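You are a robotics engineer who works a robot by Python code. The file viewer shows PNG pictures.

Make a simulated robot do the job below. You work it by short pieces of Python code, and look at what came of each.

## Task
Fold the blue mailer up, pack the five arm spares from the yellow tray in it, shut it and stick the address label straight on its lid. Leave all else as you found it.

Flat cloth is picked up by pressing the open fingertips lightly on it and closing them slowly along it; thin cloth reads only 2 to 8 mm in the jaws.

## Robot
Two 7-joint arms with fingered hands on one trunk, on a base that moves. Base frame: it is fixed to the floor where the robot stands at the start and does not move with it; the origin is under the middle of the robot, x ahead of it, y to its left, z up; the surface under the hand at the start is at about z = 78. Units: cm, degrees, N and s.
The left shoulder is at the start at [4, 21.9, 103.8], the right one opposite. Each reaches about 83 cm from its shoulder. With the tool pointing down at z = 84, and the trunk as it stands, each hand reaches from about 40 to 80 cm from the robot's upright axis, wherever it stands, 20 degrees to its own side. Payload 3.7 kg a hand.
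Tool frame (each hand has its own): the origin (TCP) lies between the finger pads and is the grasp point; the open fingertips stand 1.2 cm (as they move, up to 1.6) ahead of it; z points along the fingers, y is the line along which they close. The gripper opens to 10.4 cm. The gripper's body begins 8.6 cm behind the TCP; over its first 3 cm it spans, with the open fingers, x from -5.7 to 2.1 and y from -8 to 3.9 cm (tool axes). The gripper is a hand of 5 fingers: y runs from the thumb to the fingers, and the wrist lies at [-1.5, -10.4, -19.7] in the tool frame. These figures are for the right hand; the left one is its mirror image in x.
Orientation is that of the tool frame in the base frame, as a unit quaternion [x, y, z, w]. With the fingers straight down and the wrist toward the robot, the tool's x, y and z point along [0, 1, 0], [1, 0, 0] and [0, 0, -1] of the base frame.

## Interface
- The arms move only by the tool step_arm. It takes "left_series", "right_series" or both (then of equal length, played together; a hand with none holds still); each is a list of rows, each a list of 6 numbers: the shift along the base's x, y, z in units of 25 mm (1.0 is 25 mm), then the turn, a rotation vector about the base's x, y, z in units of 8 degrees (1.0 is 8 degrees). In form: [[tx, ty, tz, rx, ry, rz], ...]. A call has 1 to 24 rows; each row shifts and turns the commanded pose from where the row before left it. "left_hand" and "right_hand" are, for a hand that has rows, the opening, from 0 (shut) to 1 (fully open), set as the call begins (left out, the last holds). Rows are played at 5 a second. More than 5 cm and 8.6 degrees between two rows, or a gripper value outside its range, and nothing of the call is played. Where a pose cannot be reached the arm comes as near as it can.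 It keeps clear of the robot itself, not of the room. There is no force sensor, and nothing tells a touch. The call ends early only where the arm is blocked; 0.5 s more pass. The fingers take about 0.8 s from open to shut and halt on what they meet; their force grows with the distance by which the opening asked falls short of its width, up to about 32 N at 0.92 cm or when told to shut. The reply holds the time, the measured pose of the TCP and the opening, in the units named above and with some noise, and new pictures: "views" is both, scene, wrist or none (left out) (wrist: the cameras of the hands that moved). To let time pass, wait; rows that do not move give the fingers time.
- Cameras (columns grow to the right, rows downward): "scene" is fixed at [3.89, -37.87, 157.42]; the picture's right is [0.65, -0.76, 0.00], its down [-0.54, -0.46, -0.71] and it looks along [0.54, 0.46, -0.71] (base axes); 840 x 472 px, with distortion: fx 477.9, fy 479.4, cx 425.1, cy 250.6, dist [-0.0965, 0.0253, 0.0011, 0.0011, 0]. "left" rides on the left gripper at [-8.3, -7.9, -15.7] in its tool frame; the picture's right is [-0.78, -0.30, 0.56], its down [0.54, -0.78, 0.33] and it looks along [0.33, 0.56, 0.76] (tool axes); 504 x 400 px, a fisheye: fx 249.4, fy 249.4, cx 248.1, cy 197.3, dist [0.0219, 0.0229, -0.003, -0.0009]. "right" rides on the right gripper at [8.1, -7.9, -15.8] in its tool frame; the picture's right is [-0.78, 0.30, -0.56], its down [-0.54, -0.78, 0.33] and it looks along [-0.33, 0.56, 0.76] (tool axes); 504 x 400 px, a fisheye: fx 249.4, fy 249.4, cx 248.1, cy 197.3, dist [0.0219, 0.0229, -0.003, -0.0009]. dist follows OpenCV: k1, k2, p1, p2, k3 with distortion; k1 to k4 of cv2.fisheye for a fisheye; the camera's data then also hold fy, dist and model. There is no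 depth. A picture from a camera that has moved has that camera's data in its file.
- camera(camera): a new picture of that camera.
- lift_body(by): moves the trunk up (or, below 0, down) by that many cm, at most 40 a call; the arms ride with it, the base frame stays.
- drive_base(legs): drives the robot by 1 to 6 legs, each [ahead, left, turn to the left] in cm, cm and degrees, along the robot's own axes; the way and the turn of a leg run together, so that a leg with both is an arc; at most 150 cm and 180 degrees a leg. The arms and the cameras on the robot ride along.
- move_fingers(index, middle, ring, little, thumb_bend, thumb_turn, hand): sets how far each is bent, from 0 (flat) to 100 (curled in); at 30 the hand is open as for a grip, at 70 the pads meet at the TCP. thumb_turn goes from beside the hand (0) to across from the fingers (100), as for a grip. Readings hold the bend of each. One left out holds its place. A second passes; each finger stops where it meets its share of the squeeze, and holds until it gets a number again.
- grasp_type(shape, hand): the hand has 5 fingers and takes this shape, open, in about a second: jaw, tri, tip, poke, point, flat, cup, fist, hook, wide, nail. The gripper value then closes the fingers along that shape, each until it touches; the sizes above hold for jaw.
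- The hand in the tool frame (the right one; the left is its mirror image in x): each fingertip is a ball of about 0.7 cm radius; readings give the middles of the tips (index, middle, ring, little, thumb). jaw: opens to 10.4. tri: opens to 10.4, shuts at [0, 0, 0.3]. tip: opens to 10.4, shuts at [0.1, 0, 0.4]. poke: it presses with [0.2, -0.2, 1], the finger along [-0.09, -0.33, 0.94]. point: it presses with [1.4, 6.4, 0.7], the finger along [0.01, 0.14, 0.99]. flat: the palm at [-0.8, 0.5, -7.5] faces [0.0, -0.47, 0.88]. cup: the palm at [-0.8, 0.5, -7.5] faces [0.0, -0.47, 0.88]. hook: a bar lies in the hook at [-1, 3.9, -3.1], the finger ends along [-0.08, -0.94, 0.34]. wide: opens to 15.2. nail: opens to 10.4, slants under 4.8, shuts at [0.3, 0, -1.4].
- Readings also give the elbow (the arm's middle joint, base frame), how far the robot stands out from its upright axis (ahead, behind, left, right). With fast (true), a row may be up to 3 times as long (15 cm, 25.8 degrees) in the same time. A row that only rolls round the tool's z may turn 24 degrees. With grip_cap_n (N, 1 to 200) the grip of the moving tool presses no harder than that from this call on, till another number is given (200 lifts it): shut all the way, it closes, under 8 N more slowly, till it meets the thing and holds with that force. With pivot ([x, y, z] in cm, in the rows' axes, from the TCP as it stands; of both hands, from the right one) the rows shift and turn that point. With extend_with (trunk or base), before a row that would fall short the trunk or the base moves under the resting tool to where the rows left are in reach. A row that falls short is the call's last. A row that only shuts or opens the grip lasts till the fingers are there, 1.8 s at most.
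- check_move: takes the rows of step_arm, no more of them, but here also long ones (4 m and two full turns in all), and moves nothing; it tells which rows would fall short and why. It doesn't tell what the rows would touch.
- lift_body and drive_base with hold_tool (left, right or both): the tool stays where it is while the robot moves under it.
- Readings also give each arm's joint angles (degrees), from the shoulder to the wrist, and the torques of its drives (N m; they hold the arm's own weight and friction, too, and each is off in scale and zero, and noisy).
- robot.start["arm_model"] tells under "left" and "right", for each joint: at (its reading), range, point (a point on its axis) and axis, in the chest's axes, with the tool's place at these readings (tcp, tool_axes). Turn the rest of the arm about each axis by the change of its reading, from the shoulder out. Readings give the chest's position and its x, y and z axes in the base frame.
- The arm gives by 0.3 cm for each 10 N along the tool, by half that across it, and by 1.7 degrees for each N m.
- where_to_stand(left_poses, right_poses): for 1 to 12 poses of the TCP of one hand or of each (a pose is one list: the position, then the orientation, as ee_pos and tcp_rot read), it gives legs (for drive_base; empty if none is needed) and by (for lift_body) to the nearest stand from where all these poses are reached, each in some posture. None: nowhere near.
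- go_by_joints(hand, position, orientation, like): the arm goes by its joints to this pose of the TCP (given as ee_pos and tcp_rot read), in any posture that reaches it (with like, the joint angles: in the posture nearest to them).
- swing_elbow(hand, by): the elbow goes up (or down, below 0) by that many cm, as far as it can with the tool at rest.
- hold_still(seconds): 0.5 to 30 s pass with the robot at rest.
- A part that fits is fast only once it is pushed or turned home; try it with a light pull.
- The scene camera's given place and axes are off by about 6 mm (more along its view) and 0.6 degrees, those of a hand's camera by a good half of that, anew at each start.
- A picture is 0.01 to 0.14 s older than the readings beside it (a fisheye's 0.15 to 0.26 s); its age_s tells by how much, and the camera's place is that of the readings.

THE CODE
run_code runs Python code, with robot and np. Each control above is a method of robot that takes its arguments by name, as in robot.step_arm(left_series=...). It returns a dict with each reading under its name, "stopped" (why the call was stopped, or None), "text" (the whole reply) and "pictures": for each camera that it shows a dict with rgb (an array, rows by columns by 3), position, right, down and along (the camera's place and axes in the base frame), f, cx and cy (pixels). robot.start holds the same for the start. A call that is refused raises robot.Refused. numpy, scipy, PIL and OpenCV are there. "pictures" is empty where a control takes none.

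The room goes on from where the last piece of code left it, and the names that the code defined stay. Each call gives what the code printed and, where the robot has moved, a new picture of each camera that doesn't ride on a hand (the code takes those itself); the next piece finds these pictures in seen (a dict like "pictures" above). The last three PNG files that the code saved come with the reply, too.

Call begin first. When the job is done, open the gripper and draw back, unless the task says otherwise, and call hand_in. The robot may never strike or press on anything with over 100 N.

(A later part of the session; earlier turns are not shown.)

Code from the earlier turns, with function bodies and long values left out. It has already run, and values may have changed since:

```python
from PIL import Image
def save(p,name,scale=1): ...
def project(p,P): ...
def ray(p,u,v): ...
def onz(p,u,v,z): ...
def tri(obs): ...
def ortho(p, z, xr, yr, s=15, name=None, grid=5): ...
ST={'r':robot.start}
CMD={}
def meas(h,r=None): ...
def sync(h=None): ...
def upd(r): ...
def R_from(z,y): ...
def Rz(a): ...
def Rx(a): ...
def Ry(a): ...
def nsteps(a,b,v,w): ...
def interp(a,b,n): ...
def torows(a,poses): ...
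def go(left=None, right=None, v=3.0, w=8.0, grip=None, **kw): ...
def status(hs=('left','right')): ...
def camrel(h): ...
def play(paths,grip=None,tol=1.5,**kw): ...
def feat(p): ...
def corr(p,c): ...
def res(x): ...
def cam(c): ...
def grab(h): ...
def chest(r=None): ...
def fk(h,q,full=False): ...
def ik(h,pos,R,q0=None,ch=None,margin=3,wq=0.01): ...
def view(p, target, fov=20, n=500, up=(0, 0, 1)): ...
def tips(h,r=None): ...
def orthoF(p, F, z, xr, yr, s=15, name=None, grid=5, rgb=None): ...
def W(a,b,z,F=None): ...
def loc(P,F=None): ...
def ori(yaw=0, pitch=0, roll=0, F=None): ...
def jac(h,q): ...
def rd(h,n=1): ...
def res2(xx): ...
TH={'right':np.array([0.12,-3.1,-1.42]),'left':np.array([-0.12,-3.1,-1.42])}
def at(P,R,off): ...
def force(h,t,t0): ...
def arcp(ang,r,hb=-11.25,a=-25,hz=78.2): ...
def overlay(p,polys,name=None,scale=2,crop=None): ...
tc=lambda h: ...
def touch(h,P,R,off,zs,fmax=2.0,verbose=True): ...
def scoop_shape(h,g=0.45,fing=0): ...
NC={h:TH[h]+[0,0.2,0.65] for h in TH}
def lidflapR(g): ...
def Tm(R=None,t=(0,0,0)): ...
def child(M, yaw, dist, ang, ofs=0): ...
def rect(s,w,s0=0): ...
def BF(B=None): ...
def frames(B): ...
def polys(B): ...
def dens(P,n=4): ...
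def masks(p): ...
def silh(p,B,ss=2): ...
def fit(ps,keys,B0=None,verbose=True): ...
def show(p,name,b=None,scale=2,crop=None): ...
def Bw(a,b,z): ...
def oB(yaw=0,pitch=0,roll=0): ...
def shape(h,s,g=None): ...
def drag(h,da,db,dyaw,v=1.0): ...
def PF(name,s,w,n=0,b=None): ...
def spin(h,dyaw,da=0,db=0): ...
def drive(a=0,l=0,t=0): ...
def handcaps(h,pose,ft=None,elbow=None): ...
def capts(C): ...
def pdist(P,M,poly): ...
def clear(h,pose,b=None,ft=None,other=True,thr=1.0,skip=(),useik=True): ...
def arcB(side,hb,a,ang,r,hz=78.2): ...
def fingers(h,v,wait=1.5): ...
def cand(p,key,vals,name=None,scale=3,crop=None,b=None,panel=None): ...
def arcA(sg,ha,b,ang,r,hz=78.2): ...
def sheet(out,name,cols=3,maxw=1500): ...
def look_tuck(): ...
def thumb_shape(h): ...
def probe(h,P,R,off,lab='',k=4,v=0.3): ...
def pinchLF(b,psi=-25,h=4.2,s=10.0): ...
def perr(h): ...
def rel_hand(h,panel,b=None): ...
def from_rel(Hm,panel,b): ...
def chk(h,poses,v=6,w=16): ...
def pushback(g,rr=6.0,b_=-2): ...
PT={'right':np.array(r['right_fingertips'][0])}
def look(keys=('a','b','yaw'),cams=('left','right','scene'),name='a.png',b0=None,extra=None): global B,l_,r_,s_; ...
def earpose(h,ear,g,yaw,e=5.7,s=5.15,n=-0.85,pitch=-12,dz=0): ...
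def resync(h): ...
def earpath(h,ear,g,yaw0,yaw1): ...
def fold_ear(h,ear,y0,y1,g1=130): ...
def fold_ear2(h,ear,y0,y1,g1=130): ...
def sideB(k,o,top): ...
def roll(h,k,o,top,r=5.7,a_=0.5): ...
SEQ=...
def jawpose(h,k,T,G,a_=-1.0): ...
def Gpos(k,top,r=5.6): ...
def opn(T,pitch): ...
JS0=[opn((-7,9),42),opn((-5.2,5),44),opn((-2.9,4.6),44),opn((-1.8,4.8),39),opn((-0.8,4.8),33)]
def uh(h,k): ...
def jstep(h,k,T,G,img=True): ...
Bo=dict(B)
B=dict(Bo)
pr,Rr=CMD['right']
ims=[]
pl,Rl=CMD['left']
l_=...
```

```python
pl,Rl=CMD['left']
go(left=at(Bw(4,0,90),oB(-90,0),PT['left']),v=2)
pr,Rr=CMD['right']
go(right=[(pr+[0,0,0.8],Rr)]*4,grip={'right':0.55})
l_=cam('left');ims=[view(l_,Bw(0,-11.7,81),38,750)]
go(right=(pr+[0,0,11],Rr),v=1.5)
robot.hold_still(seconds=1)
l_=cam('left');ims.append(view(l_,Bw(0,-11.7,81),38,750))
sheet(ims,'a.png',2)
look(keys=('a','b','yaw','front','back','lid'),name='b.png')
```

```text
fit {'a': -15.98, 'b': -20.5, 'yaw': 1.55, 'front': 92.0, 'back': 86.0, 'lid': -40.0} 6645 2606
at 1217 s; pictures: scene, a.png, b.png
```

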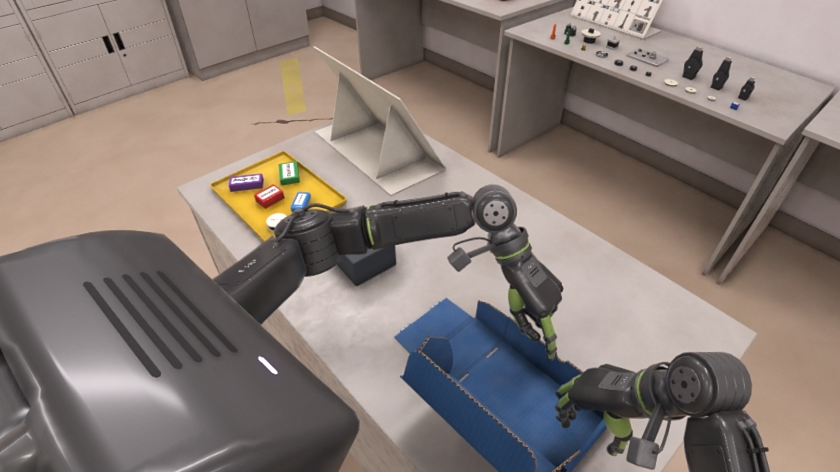

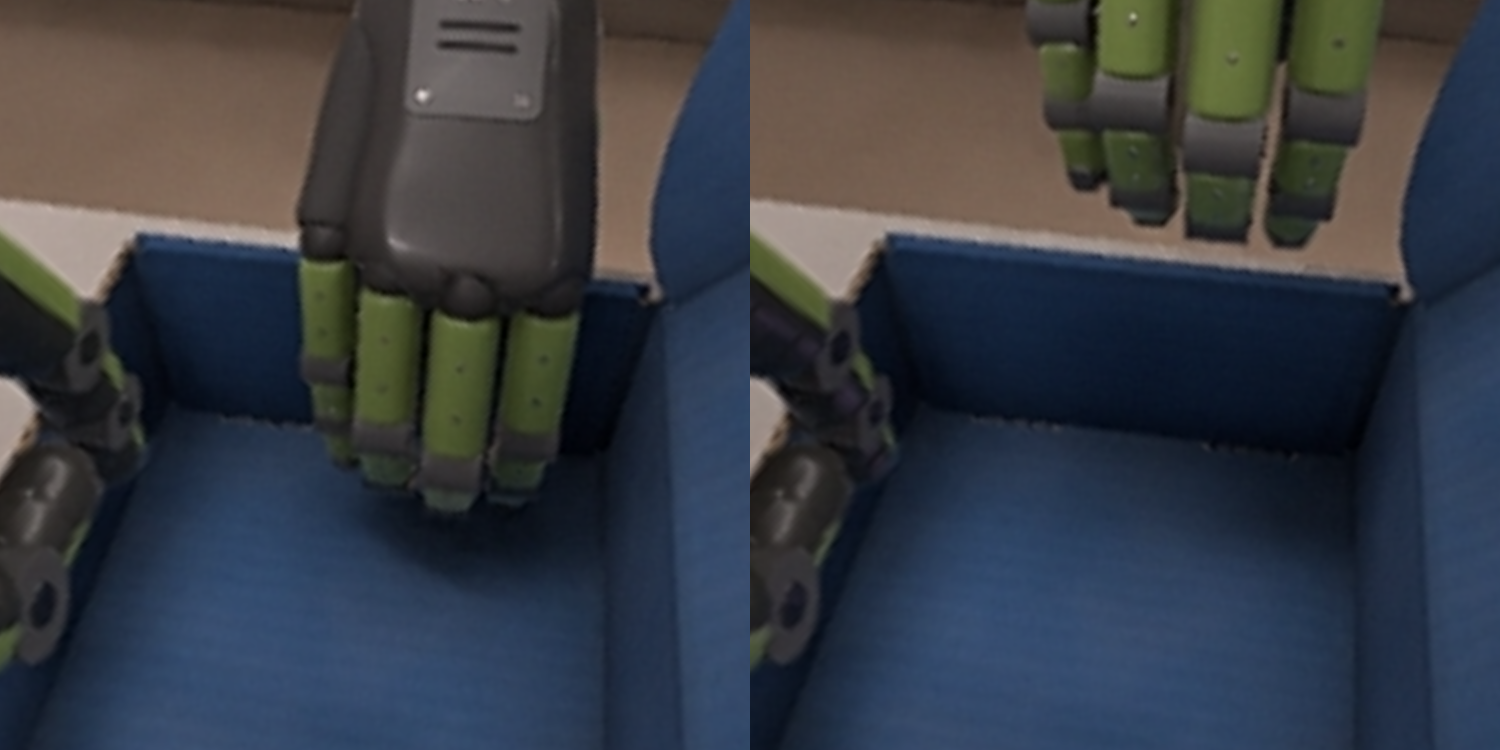

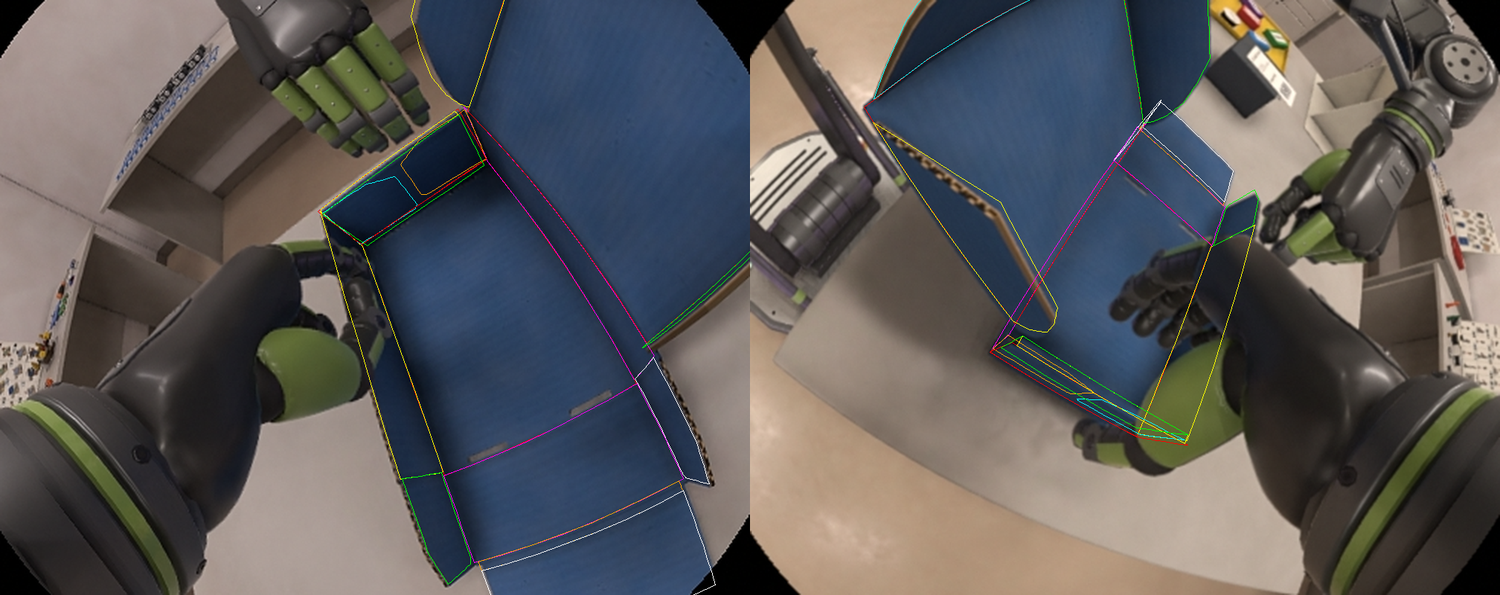

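```python
B['front']=90
def jawft(h,g):
    y=0.75+5.2*g;m=1 if h=='right' else -1
    return np.array([[0.6*m,y,0.35],[-1.1*m,y,0.4],[-2.8*m,y,0],[-4.3*m,y,-1.5],[0,-y,0.25]])
ftP=np.array(ST['r']['left_fingertips'])
LP=[('efL',g,earpath('left','efL',g,-80,-70)) for g in (-18,12,36,65,97,130)]+[('ebL',g,earpath('left','ebL',g,-60,-95)) for g in (-18,12,36,65,97,130)]
for e,g,p in LP: print(e,g,clear('left',p,dict(B,**{e:g}),ft=ftP,other=False,skip=(e,)))
for (a_,b_,yaw,g) in [(1,-4,110,0.5),(1,-5,120,0.4),(1,-5,135,0.4),(2,-4,100,0.5),(1,-2,90,0.5),(2,-6,120,0.3),(1,-6,105,0.3)]:
    hp=(Bw(a_,b_,79.4),oB(yaw))
    print((a_,b_,yaw,g),clear('right',hp,ft=jawft('right',g),other=False,skip=('base',),thr=1.5))
    o=[clear('left',p,dict(B,**{e:g_}),ft=ftP,other=hp,useik=False) for e,g_,p in LP]
    print('   ',[x for y in o for x in y if x[0]=='OTHER'])
```

```text
efL -18 []
efL 12 [('oL', 't0', 0.8)]
efL 36 [('oL', 't0', 0.8)]
efL 65 []
efL 97 []
efL 130 []
ebL -18 []
ebL 12 [('oL', 't0', 0.8)]
ebL 36 [('oL', 't0', 1.0)]
ebL 65 []
ebL 97 []
ebL 130 []
(1, -4, 110, 0.5) []
    []
(1, -5, 120, 0.4) []
    []
(1, -5, 135, 0.4) []
    []
(2, -4, 100, 0.5) [('front', 'f3', 0.9)]
    []
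(1, -2, 90, 0.5) [('front', 'f3', 1.1), ('lfR', 'cam', 0.1)]
    []
(2, -6, 120, 0.3) [('efR', 'th', 1.5), ('sR', 'th', 1.1), ('iR', 'th', 1.0)]
    []
(1, -6, 105, 0.3) [('efR', 'th', 1.1), ('oR', 'th', 1.4), ('sR', 'th', 0.8), ('iR', 'th', 0.7)]
    []
at 1217 s; pictures: none, as the robot has not moved
```

```python
s=earpath('left','efL',-18,-80,-70);pre=(s[0]+[0,0,11],s[1])
mid=(Bw(6,14,93),oB(-85))
print(clear('left',mid),clear('left',pre))
go(left=[mid,pre],v=3)
holdR=(Bw(0.7,-4,78.4),oB(115))
a1=(Bw(1.5,-10,92),oB(110));a2=(Bw(0.7,-4,90),oB(115))
for p in (a1,a2,(Bw(0.7,-4,85),oB(115)),(Bw(0.7,-4,79.4),oB(115))): print(clear('right',p,ft=jawft('right',0.5),thr=1.5,skip=('base',)))
go(right=[a1,a2,(Bw(0.7,-4,80.5),oB(115))],v=2,grip={'right':0.5})
go(right=[holdR,holdR],v=0.6);print(perr('right'))
look()
```

```text
[] []
[]
[]
[]
[]
[-0.3   0.05  1.11]
fit {'a': -16.16, 'b': -20.75, 'yaw': 1.18} 3702 2376
at 1226 s; pictures: scene, a.png
```

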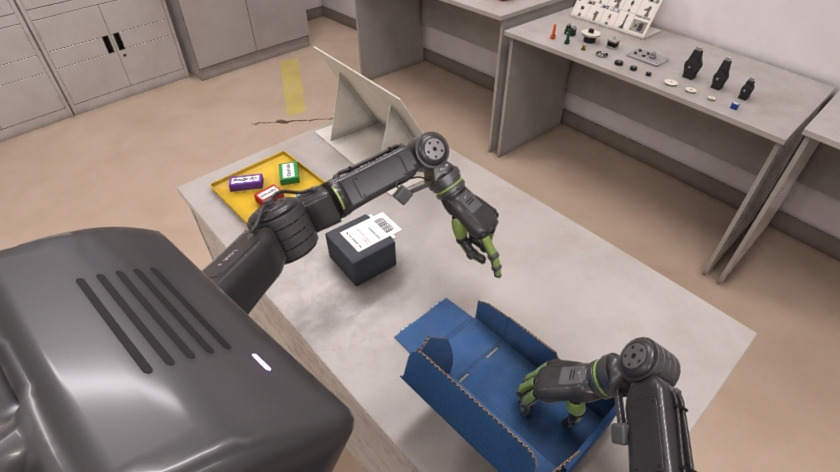

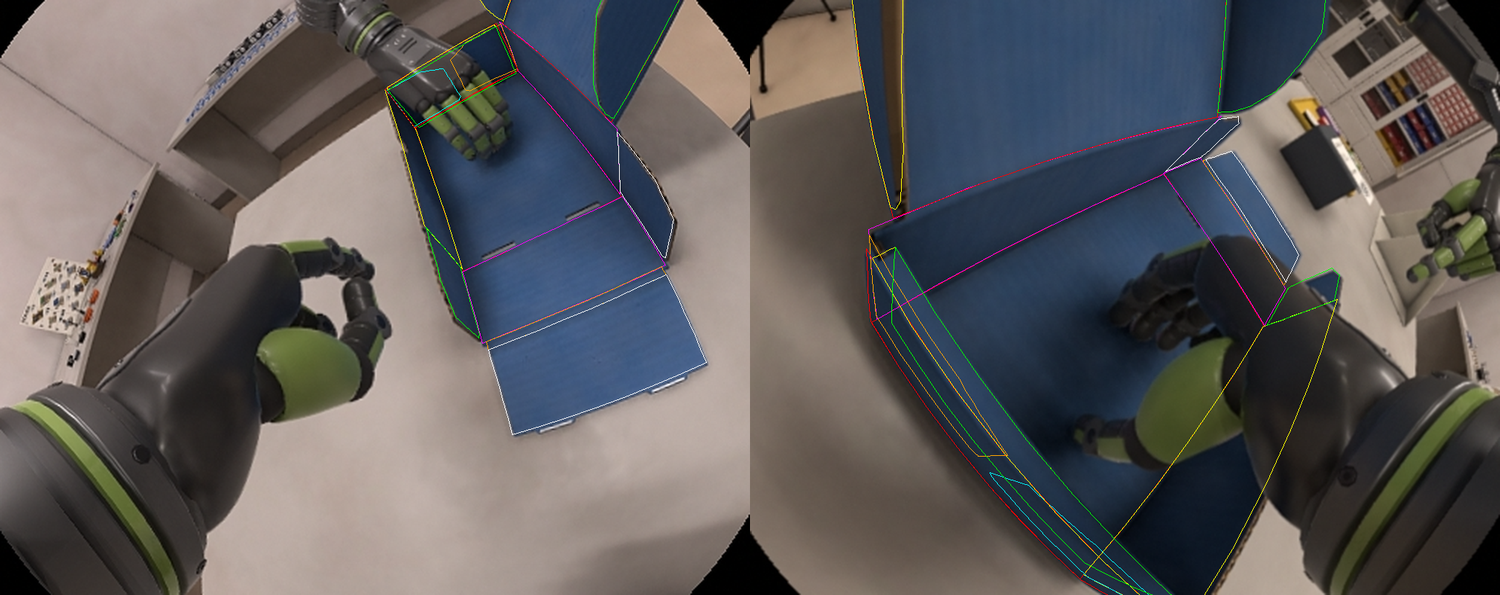

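```python
im=fold_ear('left','efL',-80,-70)
print(perr('left'),perr('right'))
sheet([im,show(cam('right'),None,dict(B,efL=36))],'a.png',2)
```

```text
[ 0.02 -0.2  -0.1 ] [-0.24  0.17  1.11]
at 1233 s; pictures: scene, a.png
```

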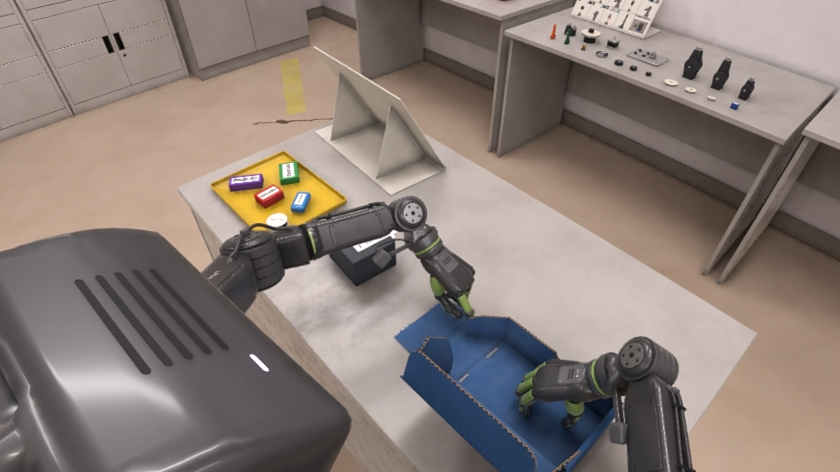

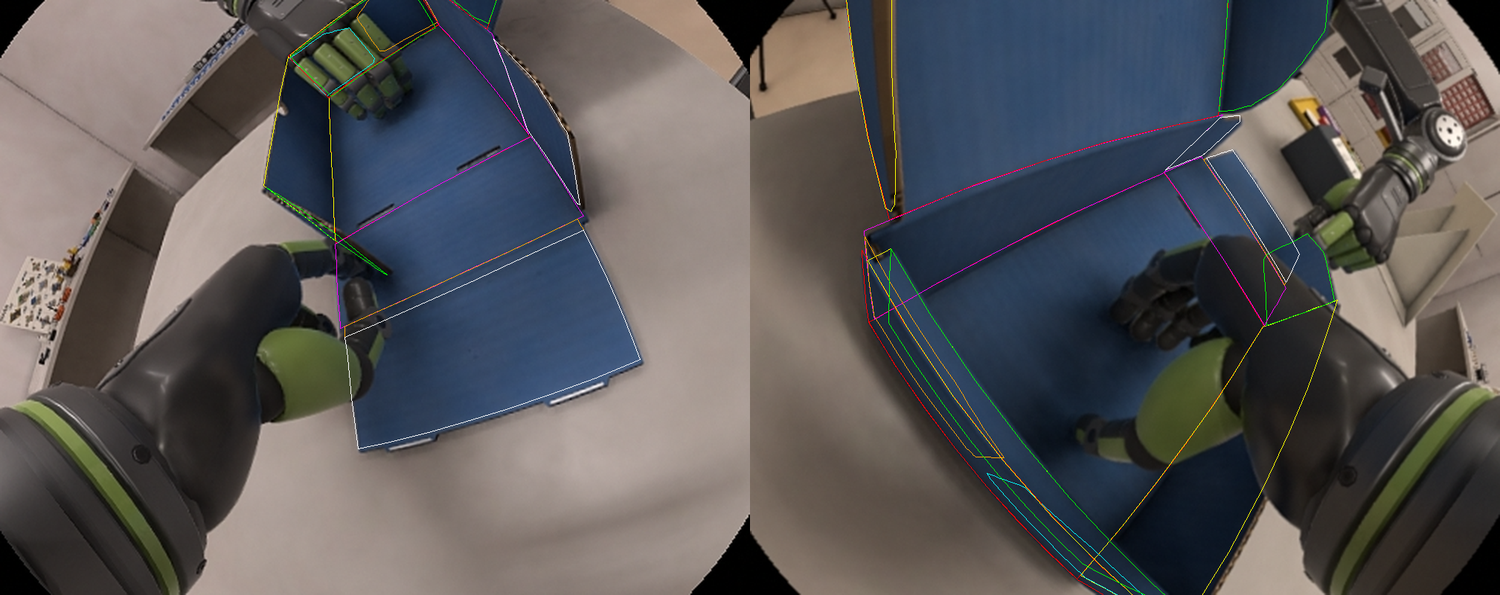

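```python
im=fold_ear2('left','efL',-80,-70,130)
B['efL']=90
l_=grab('left')
sheet([im,cand(l_,'efL',(80,90,100),None,2)],'a.png',2)
```

```text
at 1243 s; pictures: scene, a.png
```

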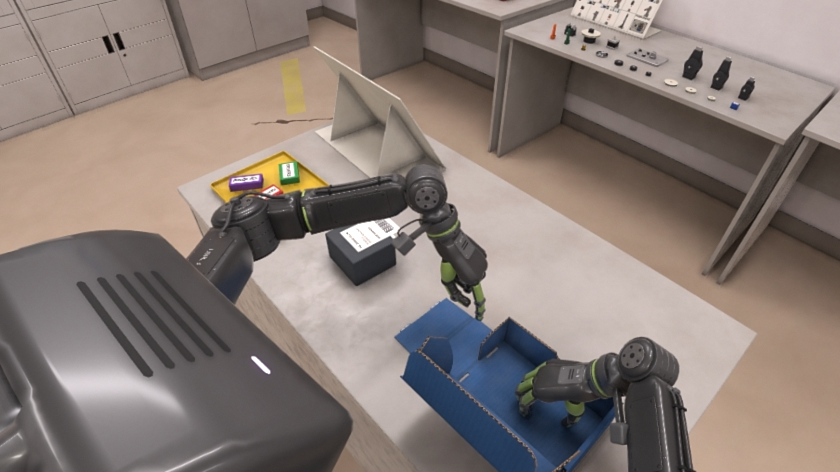

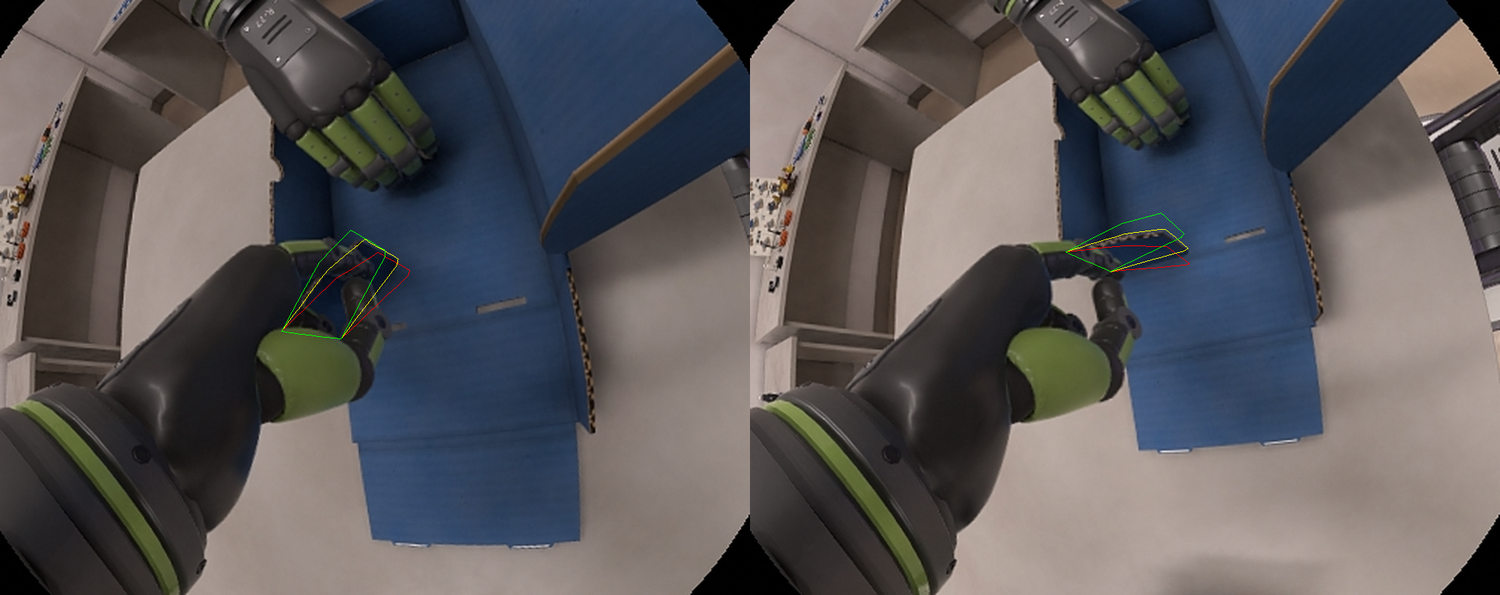

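```python
B['efL']=88
s=earpath('left','ebL',-18,-60,-95);pre=(s[0]+[0,0,11],s[1])
c=CMD['left'];m1=(c[0]+(Bw(0,4,3)-Bw(0,0,0)),c[1])
bad=[clear('left',q) for q in interp(m1,pre,5)+interp(pre,s,4)];print(bad)
go(left=m1,v=2)
im=fold_ear('left','ebL',-60,-95)
print(perr('left'),perr('right'))
sheet([im,show(cam('right'),None,dict(B,ebL=36))],'a.png',2)
```

```text
[[], [], [], [], [], [], [], [], []]
[ 0.04  0.05 -0.09] [-0.35  0.1   0.93]
at 1253 s; pictures: scene, a.png
```

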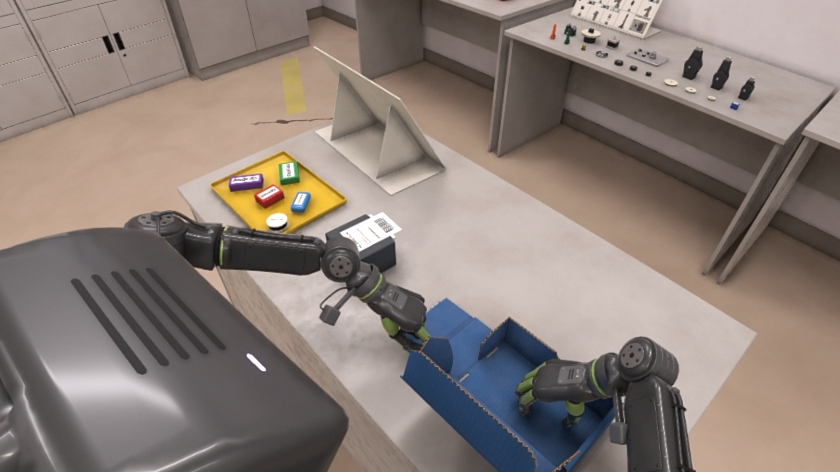

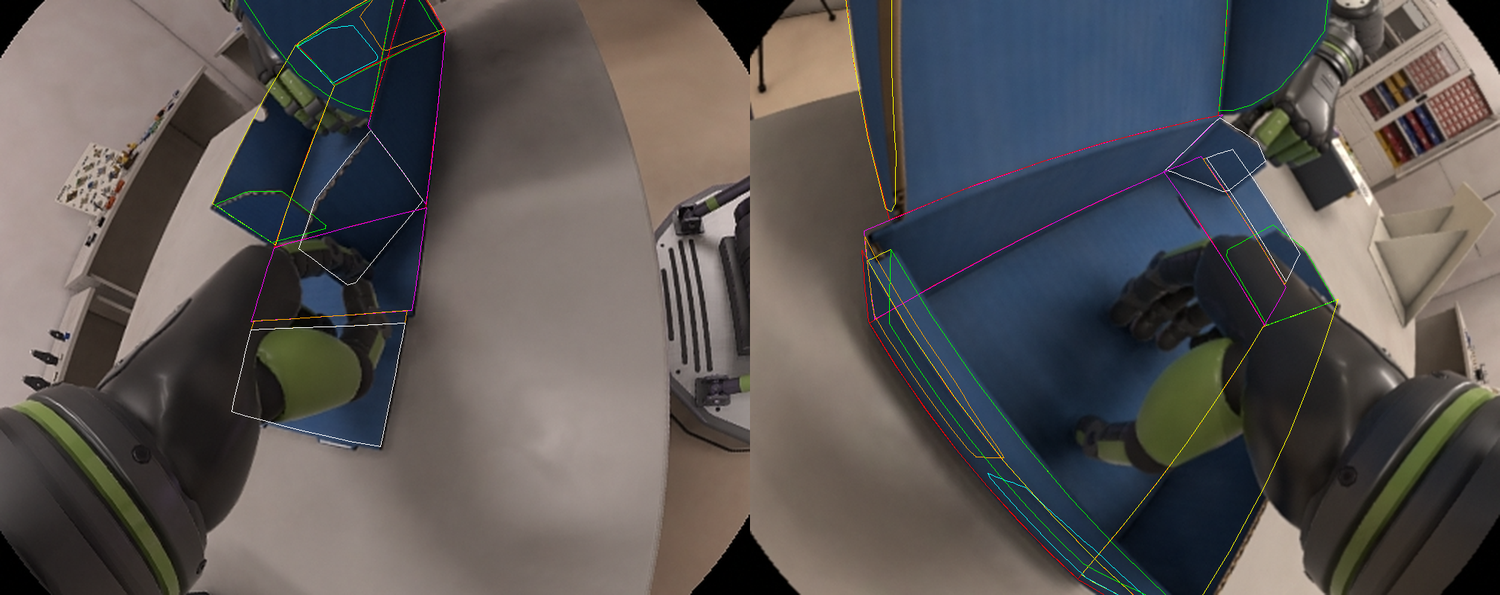

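```python
print([clear('left',earpath('left','ebL',g,-60,-95),dict(B,ebL=g),skip=('ebL',),thr=0.7) for g in (45,55,65,75,85,97,108,119,130)])
im=fold_ear2('left','ebL',-60,-95,130)
B['ebL']=89
l_=grab('left')
sheet([im,cand(l_,'ebL',(80,90,100),None,2)],'a.png',2)
```

```text
[[], [], [], [], [], [], [], [], []]
at 1264 s; pictures: scene, a.png
```

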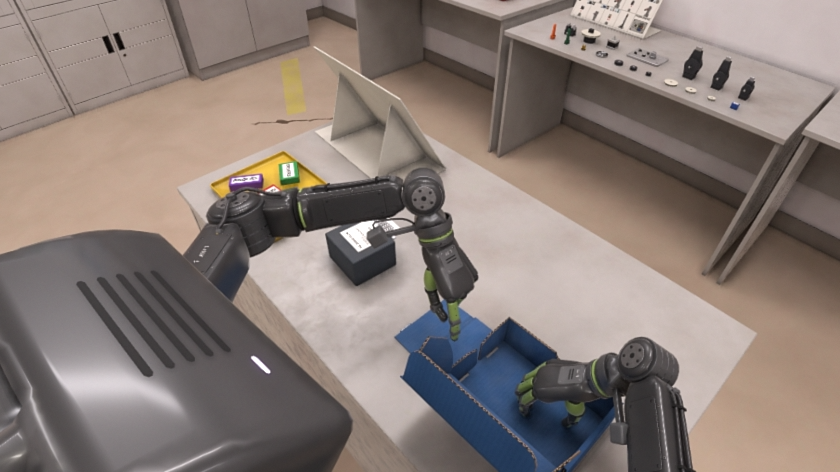

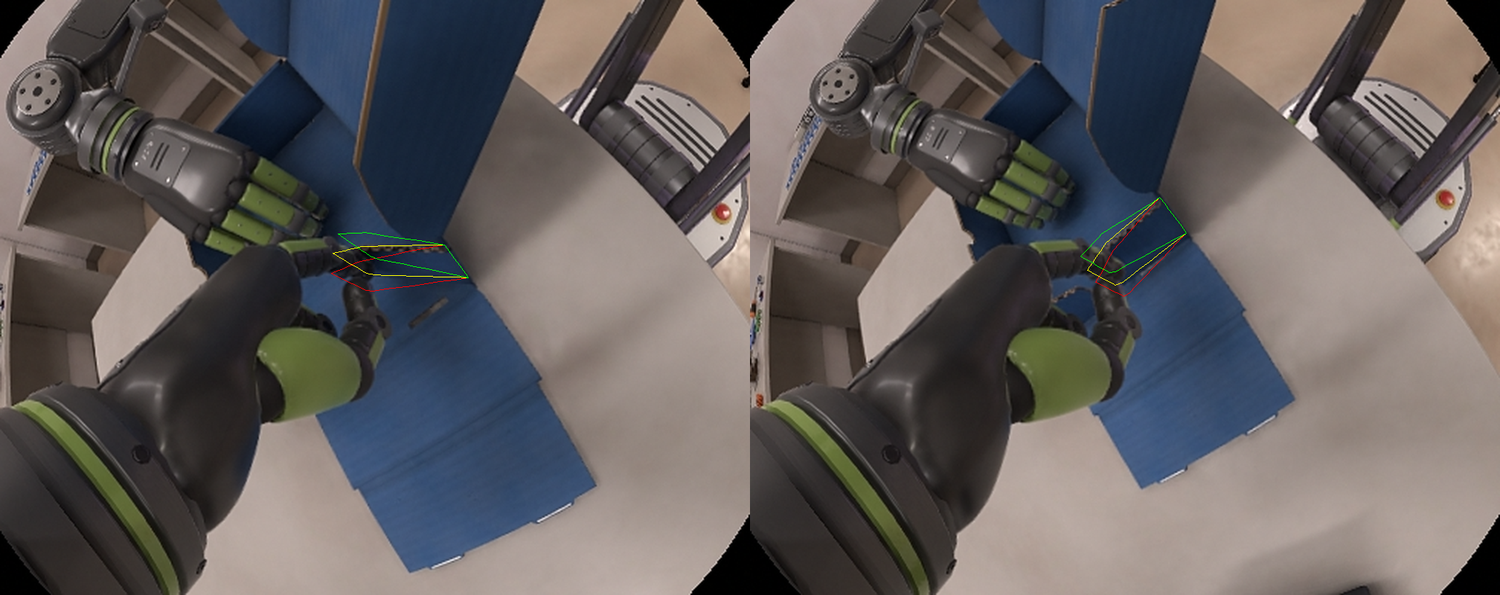

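```python
go(left=earpose('left','ebL',65,-95),v=1.5)
go(left=[earpath('left','ebL',g,-60,-95) for g in (85,97,108,119,128,136)],v=0.7,w=4)
go(left=[earpath('left','ebL',g,-60,-95) for g in (115,85)]+[earpose('left','ebL',65,-95),earpose('left','ebL',65,-95,dz=4)],v=1)
go(left=(Bw(4,24,90),oB(-90)),v=2.5)
look(name=None)
print(B)
show(l_,'a.png',None,4,(150,0,504,300))
print(TH,NC,SEQ,JS0)
```

```text
fit {'a': -16.34, 'b': -20.8, 'yaw': 0.66} 2495 2309
{'a': -16.34, 'b': -20.8, 'yaw': 0.66, 'front': 90, 'back': 86.0, 'lid': -40.0, 'tuck': 60.0, 'lfL': 80, 'lfR': 80, 'efL': 88, 'efR': 90, 'ebL': 89, 'ebR': 90, 'oL': 0, 'sL': 0, 'iL': 0, 'oR': 90, 'sR': 90, 'iR': 90}
{'right': array([ 0.12, -3.1 , -1.42]), 'left': array([-0.12, -3.1 , -1.42])} {'right': array([ 0.12, -2.9 , -0.77]), 'left': array([-0.12, -2.9 , -0.77])} [(0, 0), (10, 8), (20, 14), (32, 19), (45, 24), (58, 28), (70, 32), (80, 35), (90, 38), (90, 52), (90, 66), (90, 80), (90, 94), (90, 108), (90, 120), (90, 132)] [((-7, 9), (np.float64(1.7691089406332523), np.float64(16.89574115503453))), ((-5.2, 5), (np.float64(3.288209643996084), np.float64(13.196968771416168))), ((-2.9, 4.6), (np.float64(5.588209643996084), np.float64(12.796968771416168))), ((-1.8, 4.8), (np.float64(7.370322345192258), np.float64(12.225980614388082))), ((-0.8, 4.8), (np.float64(9.096312701756004), np.float64(11.22674061317732)))]
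at 1273 s; pictures: scene, a.png
```

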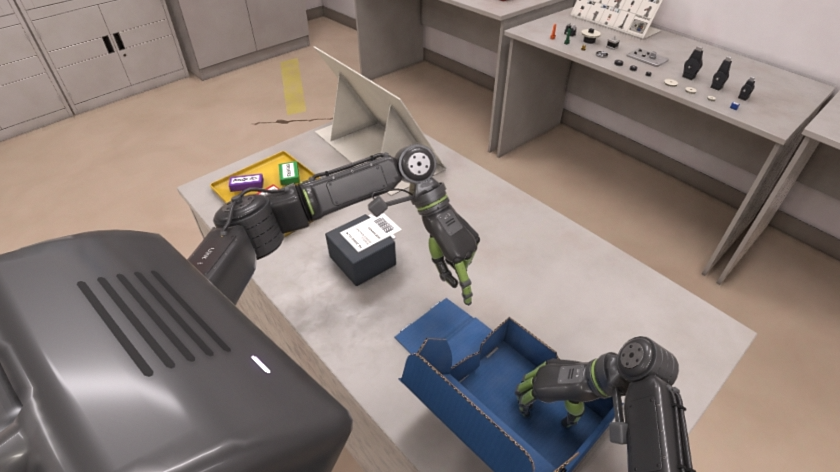

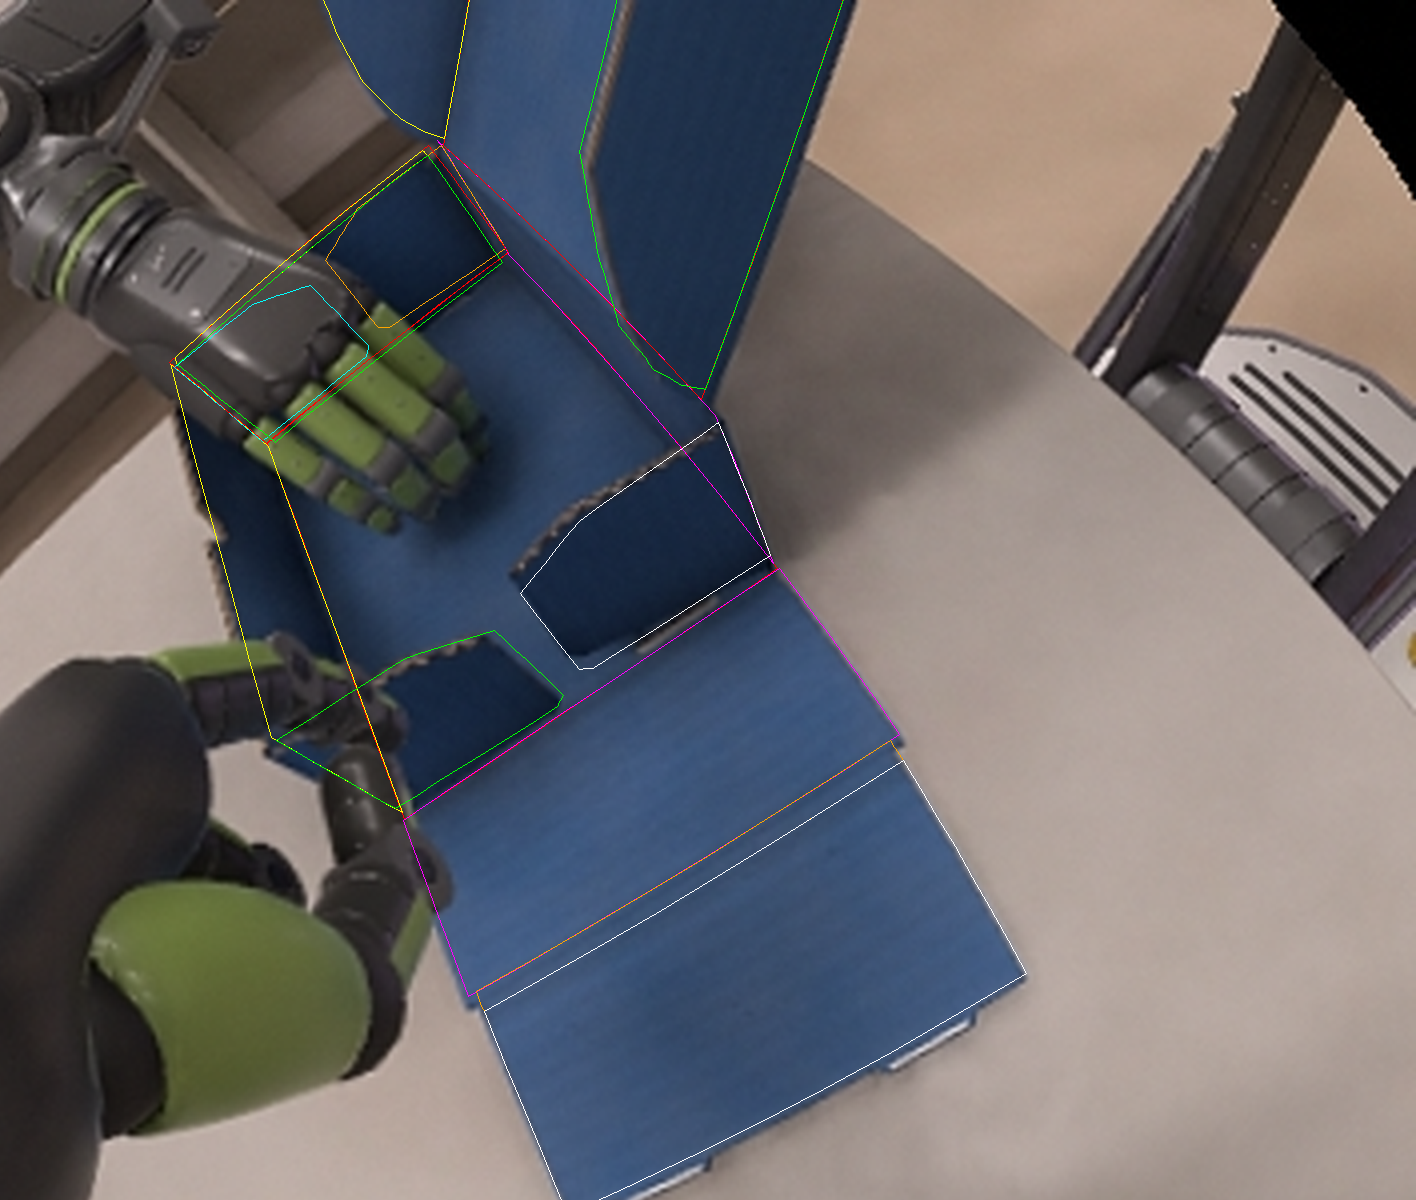

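```python
B['ebL']=94
go(right=[(CMD['right'][0]-[0,0,0.35],None)]*2,v=0.5)
go(left=(Bw(0,28,88),oB(-90,3)),v=2.5)
thumb_shape('left')
def scp(th,push=0.6):
    hz=np.interp(th,[0,10],[77.96,78.15])
    return at(arcB(1,20.05,0,th,7.45-push,hz),oB(-90,3+0.55*th),NC['left'])
for th in (0,15,30,45,60):
    print(th,clear('left',scp(th),sideB('L',0,th),thr=0.8))
look(name='a.png')
print(perr('right'))
```

```text
left [98.0, 98.0, 98.0, 98.0, 39.0, 100.0] [[-0.46, -0.89, -5.46], [1.07, -0.87, -5.38], [2.52, -1.15, -5.91], [3.52, -1.11, -6.36], [-0.06, -3.11, -1.44]]
0 [('iL', 'tt', -0.4)]
15 [('iL', 'tt', -0.4)]
30 [('iL', 'tt', -0.6)]
45 [('iL', 'tt', -0.8)]
60 [('iL', 'tt', -0.6)]
fit {'a': -16.46, 'b': -20.8, 'yaw': 0.66} 2657 2510
[-0.26  0.16  1.23]
at 1286 s; pictures: scene, a.png
```

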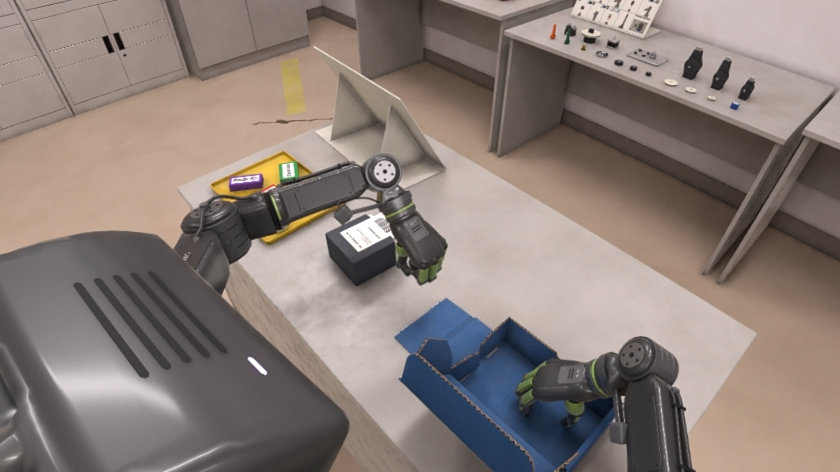

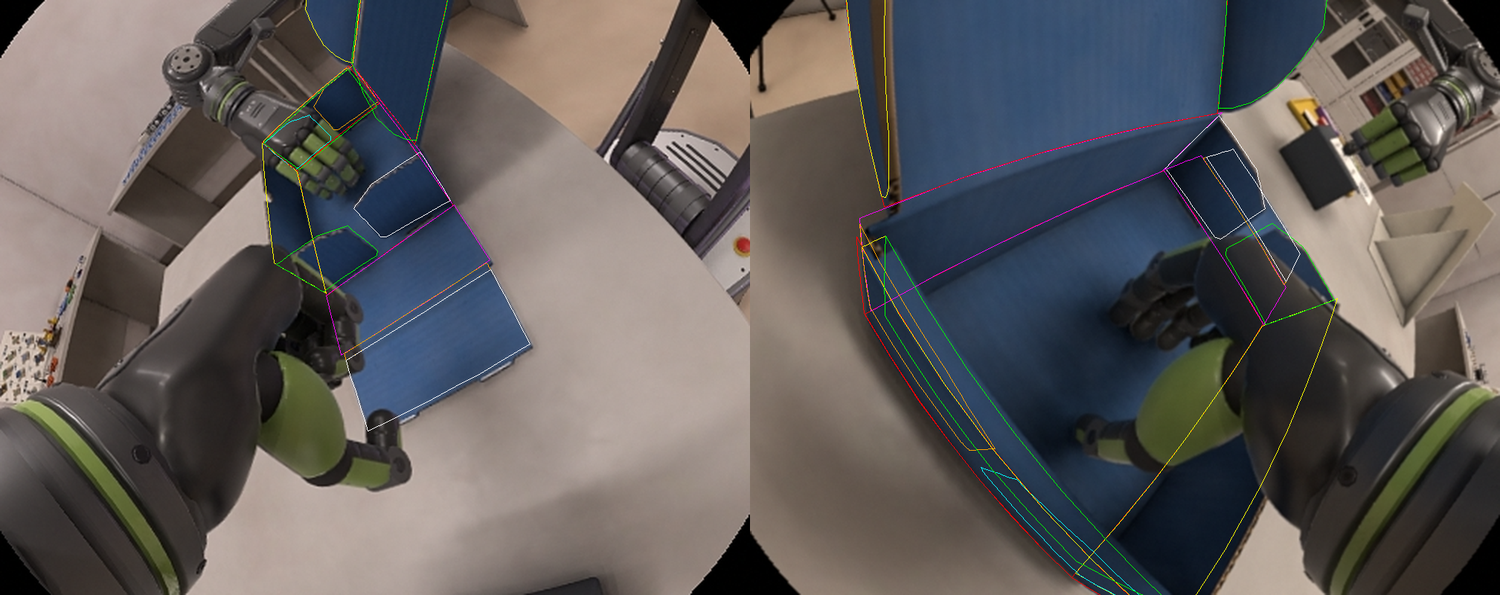

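```python
s=scp(0,-1.6)
go(left=[(s[0]+[0,0,5],s[1]),(s[0]+[0,0,1],s[1])],v=2)
go(left=[s,s],v=0.5);print(perr('left'),uh('left','L')[4],loc(tips('left')[4],BF()))
for pu in (-0.8,-0.4,0,0.3,0.6):
    go(left=[scp(0,pu)]*2,v=0.4);print(pu,perr('left'),loc(tips('left')[4],BF()).round(2),perr('right'))
l_=grab('left');r_=cam('right')
sheet([Image.fromarray(view(l_,Bw(0,25,78.3),50,750)),show(l_,None)],'a.png',2)
```

```text
[ 0.13 -0.04  0.21] [  0.18 -16.96   0.63] [ 0.18 29.31 78.83]
-0.8 [0.05 0.07 0.12] [ 0.1  28.62 78.74] [-0.34  0.16  1.4 ]
-0.4 [ 0.07 -0.02  0.25] [ 0.12 28.13 78.87] [-0.27  0.18  1.36]
0 [0.11 0.35 0.21] [ 0.13 28.18 78.77] [-0.32  0.18  1.37]
0.3 [0.1  0.5  0.26] [ 0.12 28.13 78.85] [-0.21  0.19  1.49]
0.6 [0.18 0.57 0.23] [ 0.17 27.99 78.8 ] [-0.18  0.08  1.4 ]
Traceback (most recent call last):
  File "code114", line 7, in <module>
    sheet([Image.fromarray(view(l_,Bw(0,25,78.3),50,750)),show(l_,None)],'a.png',2)
    ~~~~~^^^^^^^^^^^^^^^^^^^^^^^^^^^^^^^^^^^^^^^^^^^^^^^^^^^^^^^^^^^^^^^^^^^^^^^^^^
  File "code36", line 5, in sheet
    im=Image.fromarray(np.vstack([np.hstack(out[i:i+cols]) for i in range(0,len(out),cols)]))
                                  ~~~~~~~~~^^^^^^^^^^^^^^^
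ValueError: all the input array dimensions except for the concatenation axis must match exactly, but along dimension 0, the array at index 0 has size 750 and the array at index 1 has size 800
at 1305 s; pictures: scene
```

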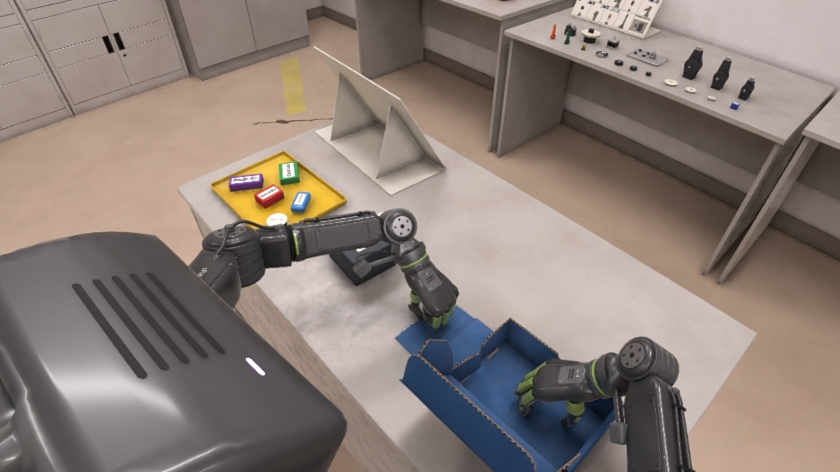

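```python
go(left=[scp(0,0.4)]*2,v=0.4)
go(left=[scp(t,0.4) for t in (3,6,10,15,20,25)],v=0.4,w=3)
print(perr('left'),loc(tips('left')[4],BF()).round(2),perr('right'))
l_=grab('left');r_=cam('right')
sheet([show(l_,None,sideB('L',0,25)),show(r_,None,sideB('L',0,25))],'a.png',2)
```

```text
[ 0.15  0.5  -0.06] [ 0.12 27.57 81.58] [-0.09 -0.07  1.37]
at 1311 s; pictures: scene, a.png
```

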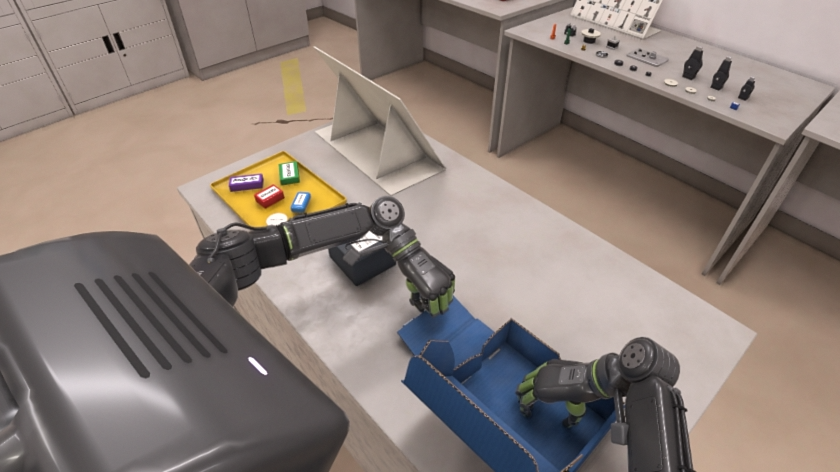

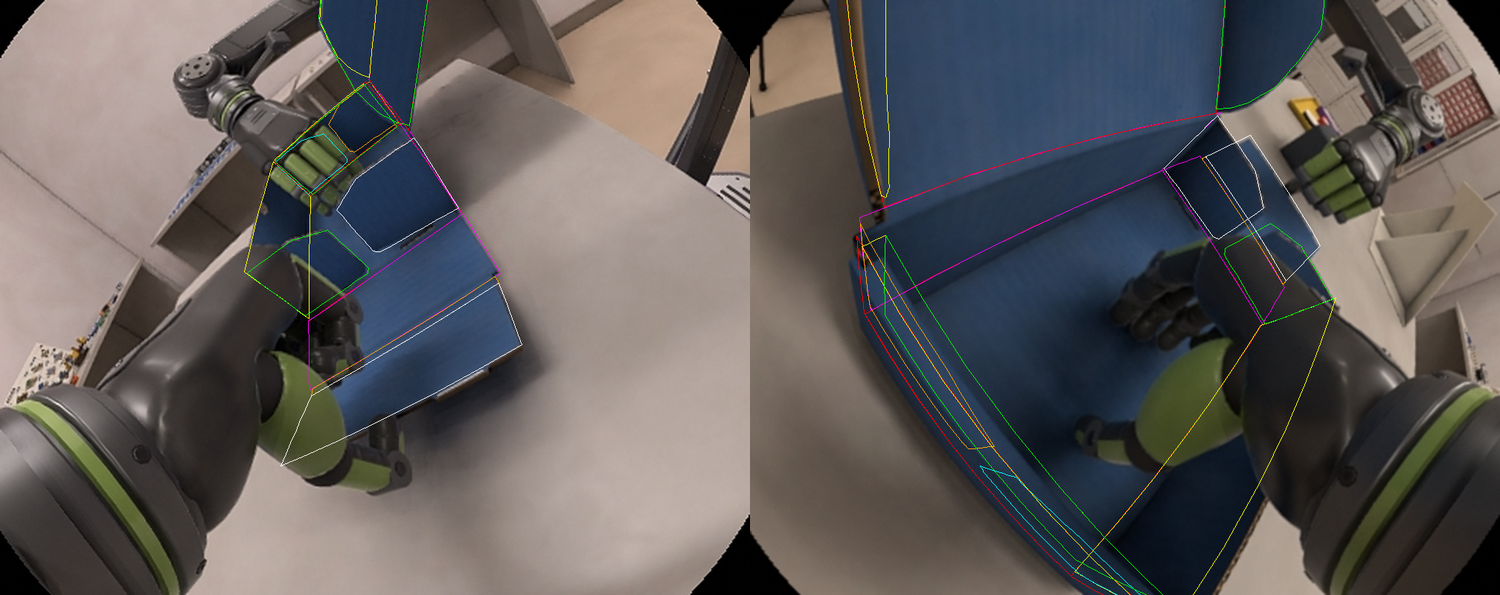

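```python
go(left=[scp(t,0.45) for t in (30,36,42,48,54,60)],v=0.5,w=3)
print(perr('left'),loc(tips('left')[4],BF()).round(2),perr('right'))
l_=grab('left');r_=cam('right')
sheet([show(l_,None,sideB('L',0,60)),show(r_,None,sideB('L',0,60))],'a.png',2)
```

```text
[0.18 0.3  0.27] [ 0.15 24.37 85.07] [-0.14  0.18  1.44]
at 1316 s; pictures: scene, a.png
```

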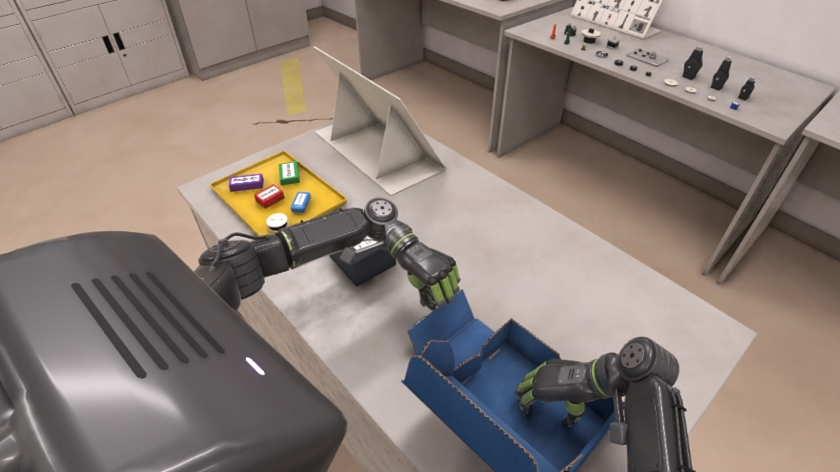

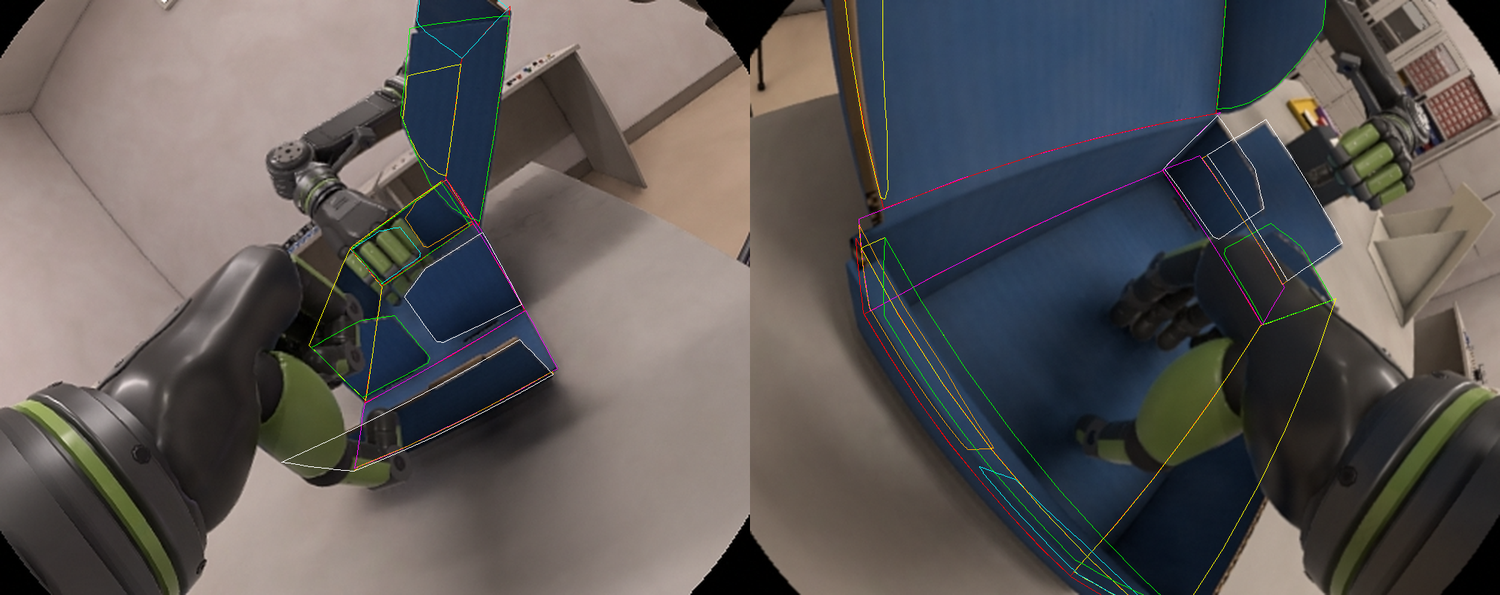

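```python
go(left=[scp(t,pu) for t,pu in ((54,0.2),(46,-0.1),(38,-0.5),(32,-1.5),(28,-3))],v=1,w=4)
l_=grab('left');r_=cam('right');s_=cam('scene')
B=fit([l_,s_],['a','b','yaw'],sideB('L',0,26));B.update(oL=0,sL=0,iL=0)
sheet([overlay(p,[polys(sideB('L',0,t))['iL'] for t in (15,25,35)],None,2) for p in (l_,r_)],'a.png',2)
```

```text
fit {'a': -16.34, 'b': -21.35, 'yaw': 0.66} 1929 1442
at 1319 s; pictures: scene, a.png
```

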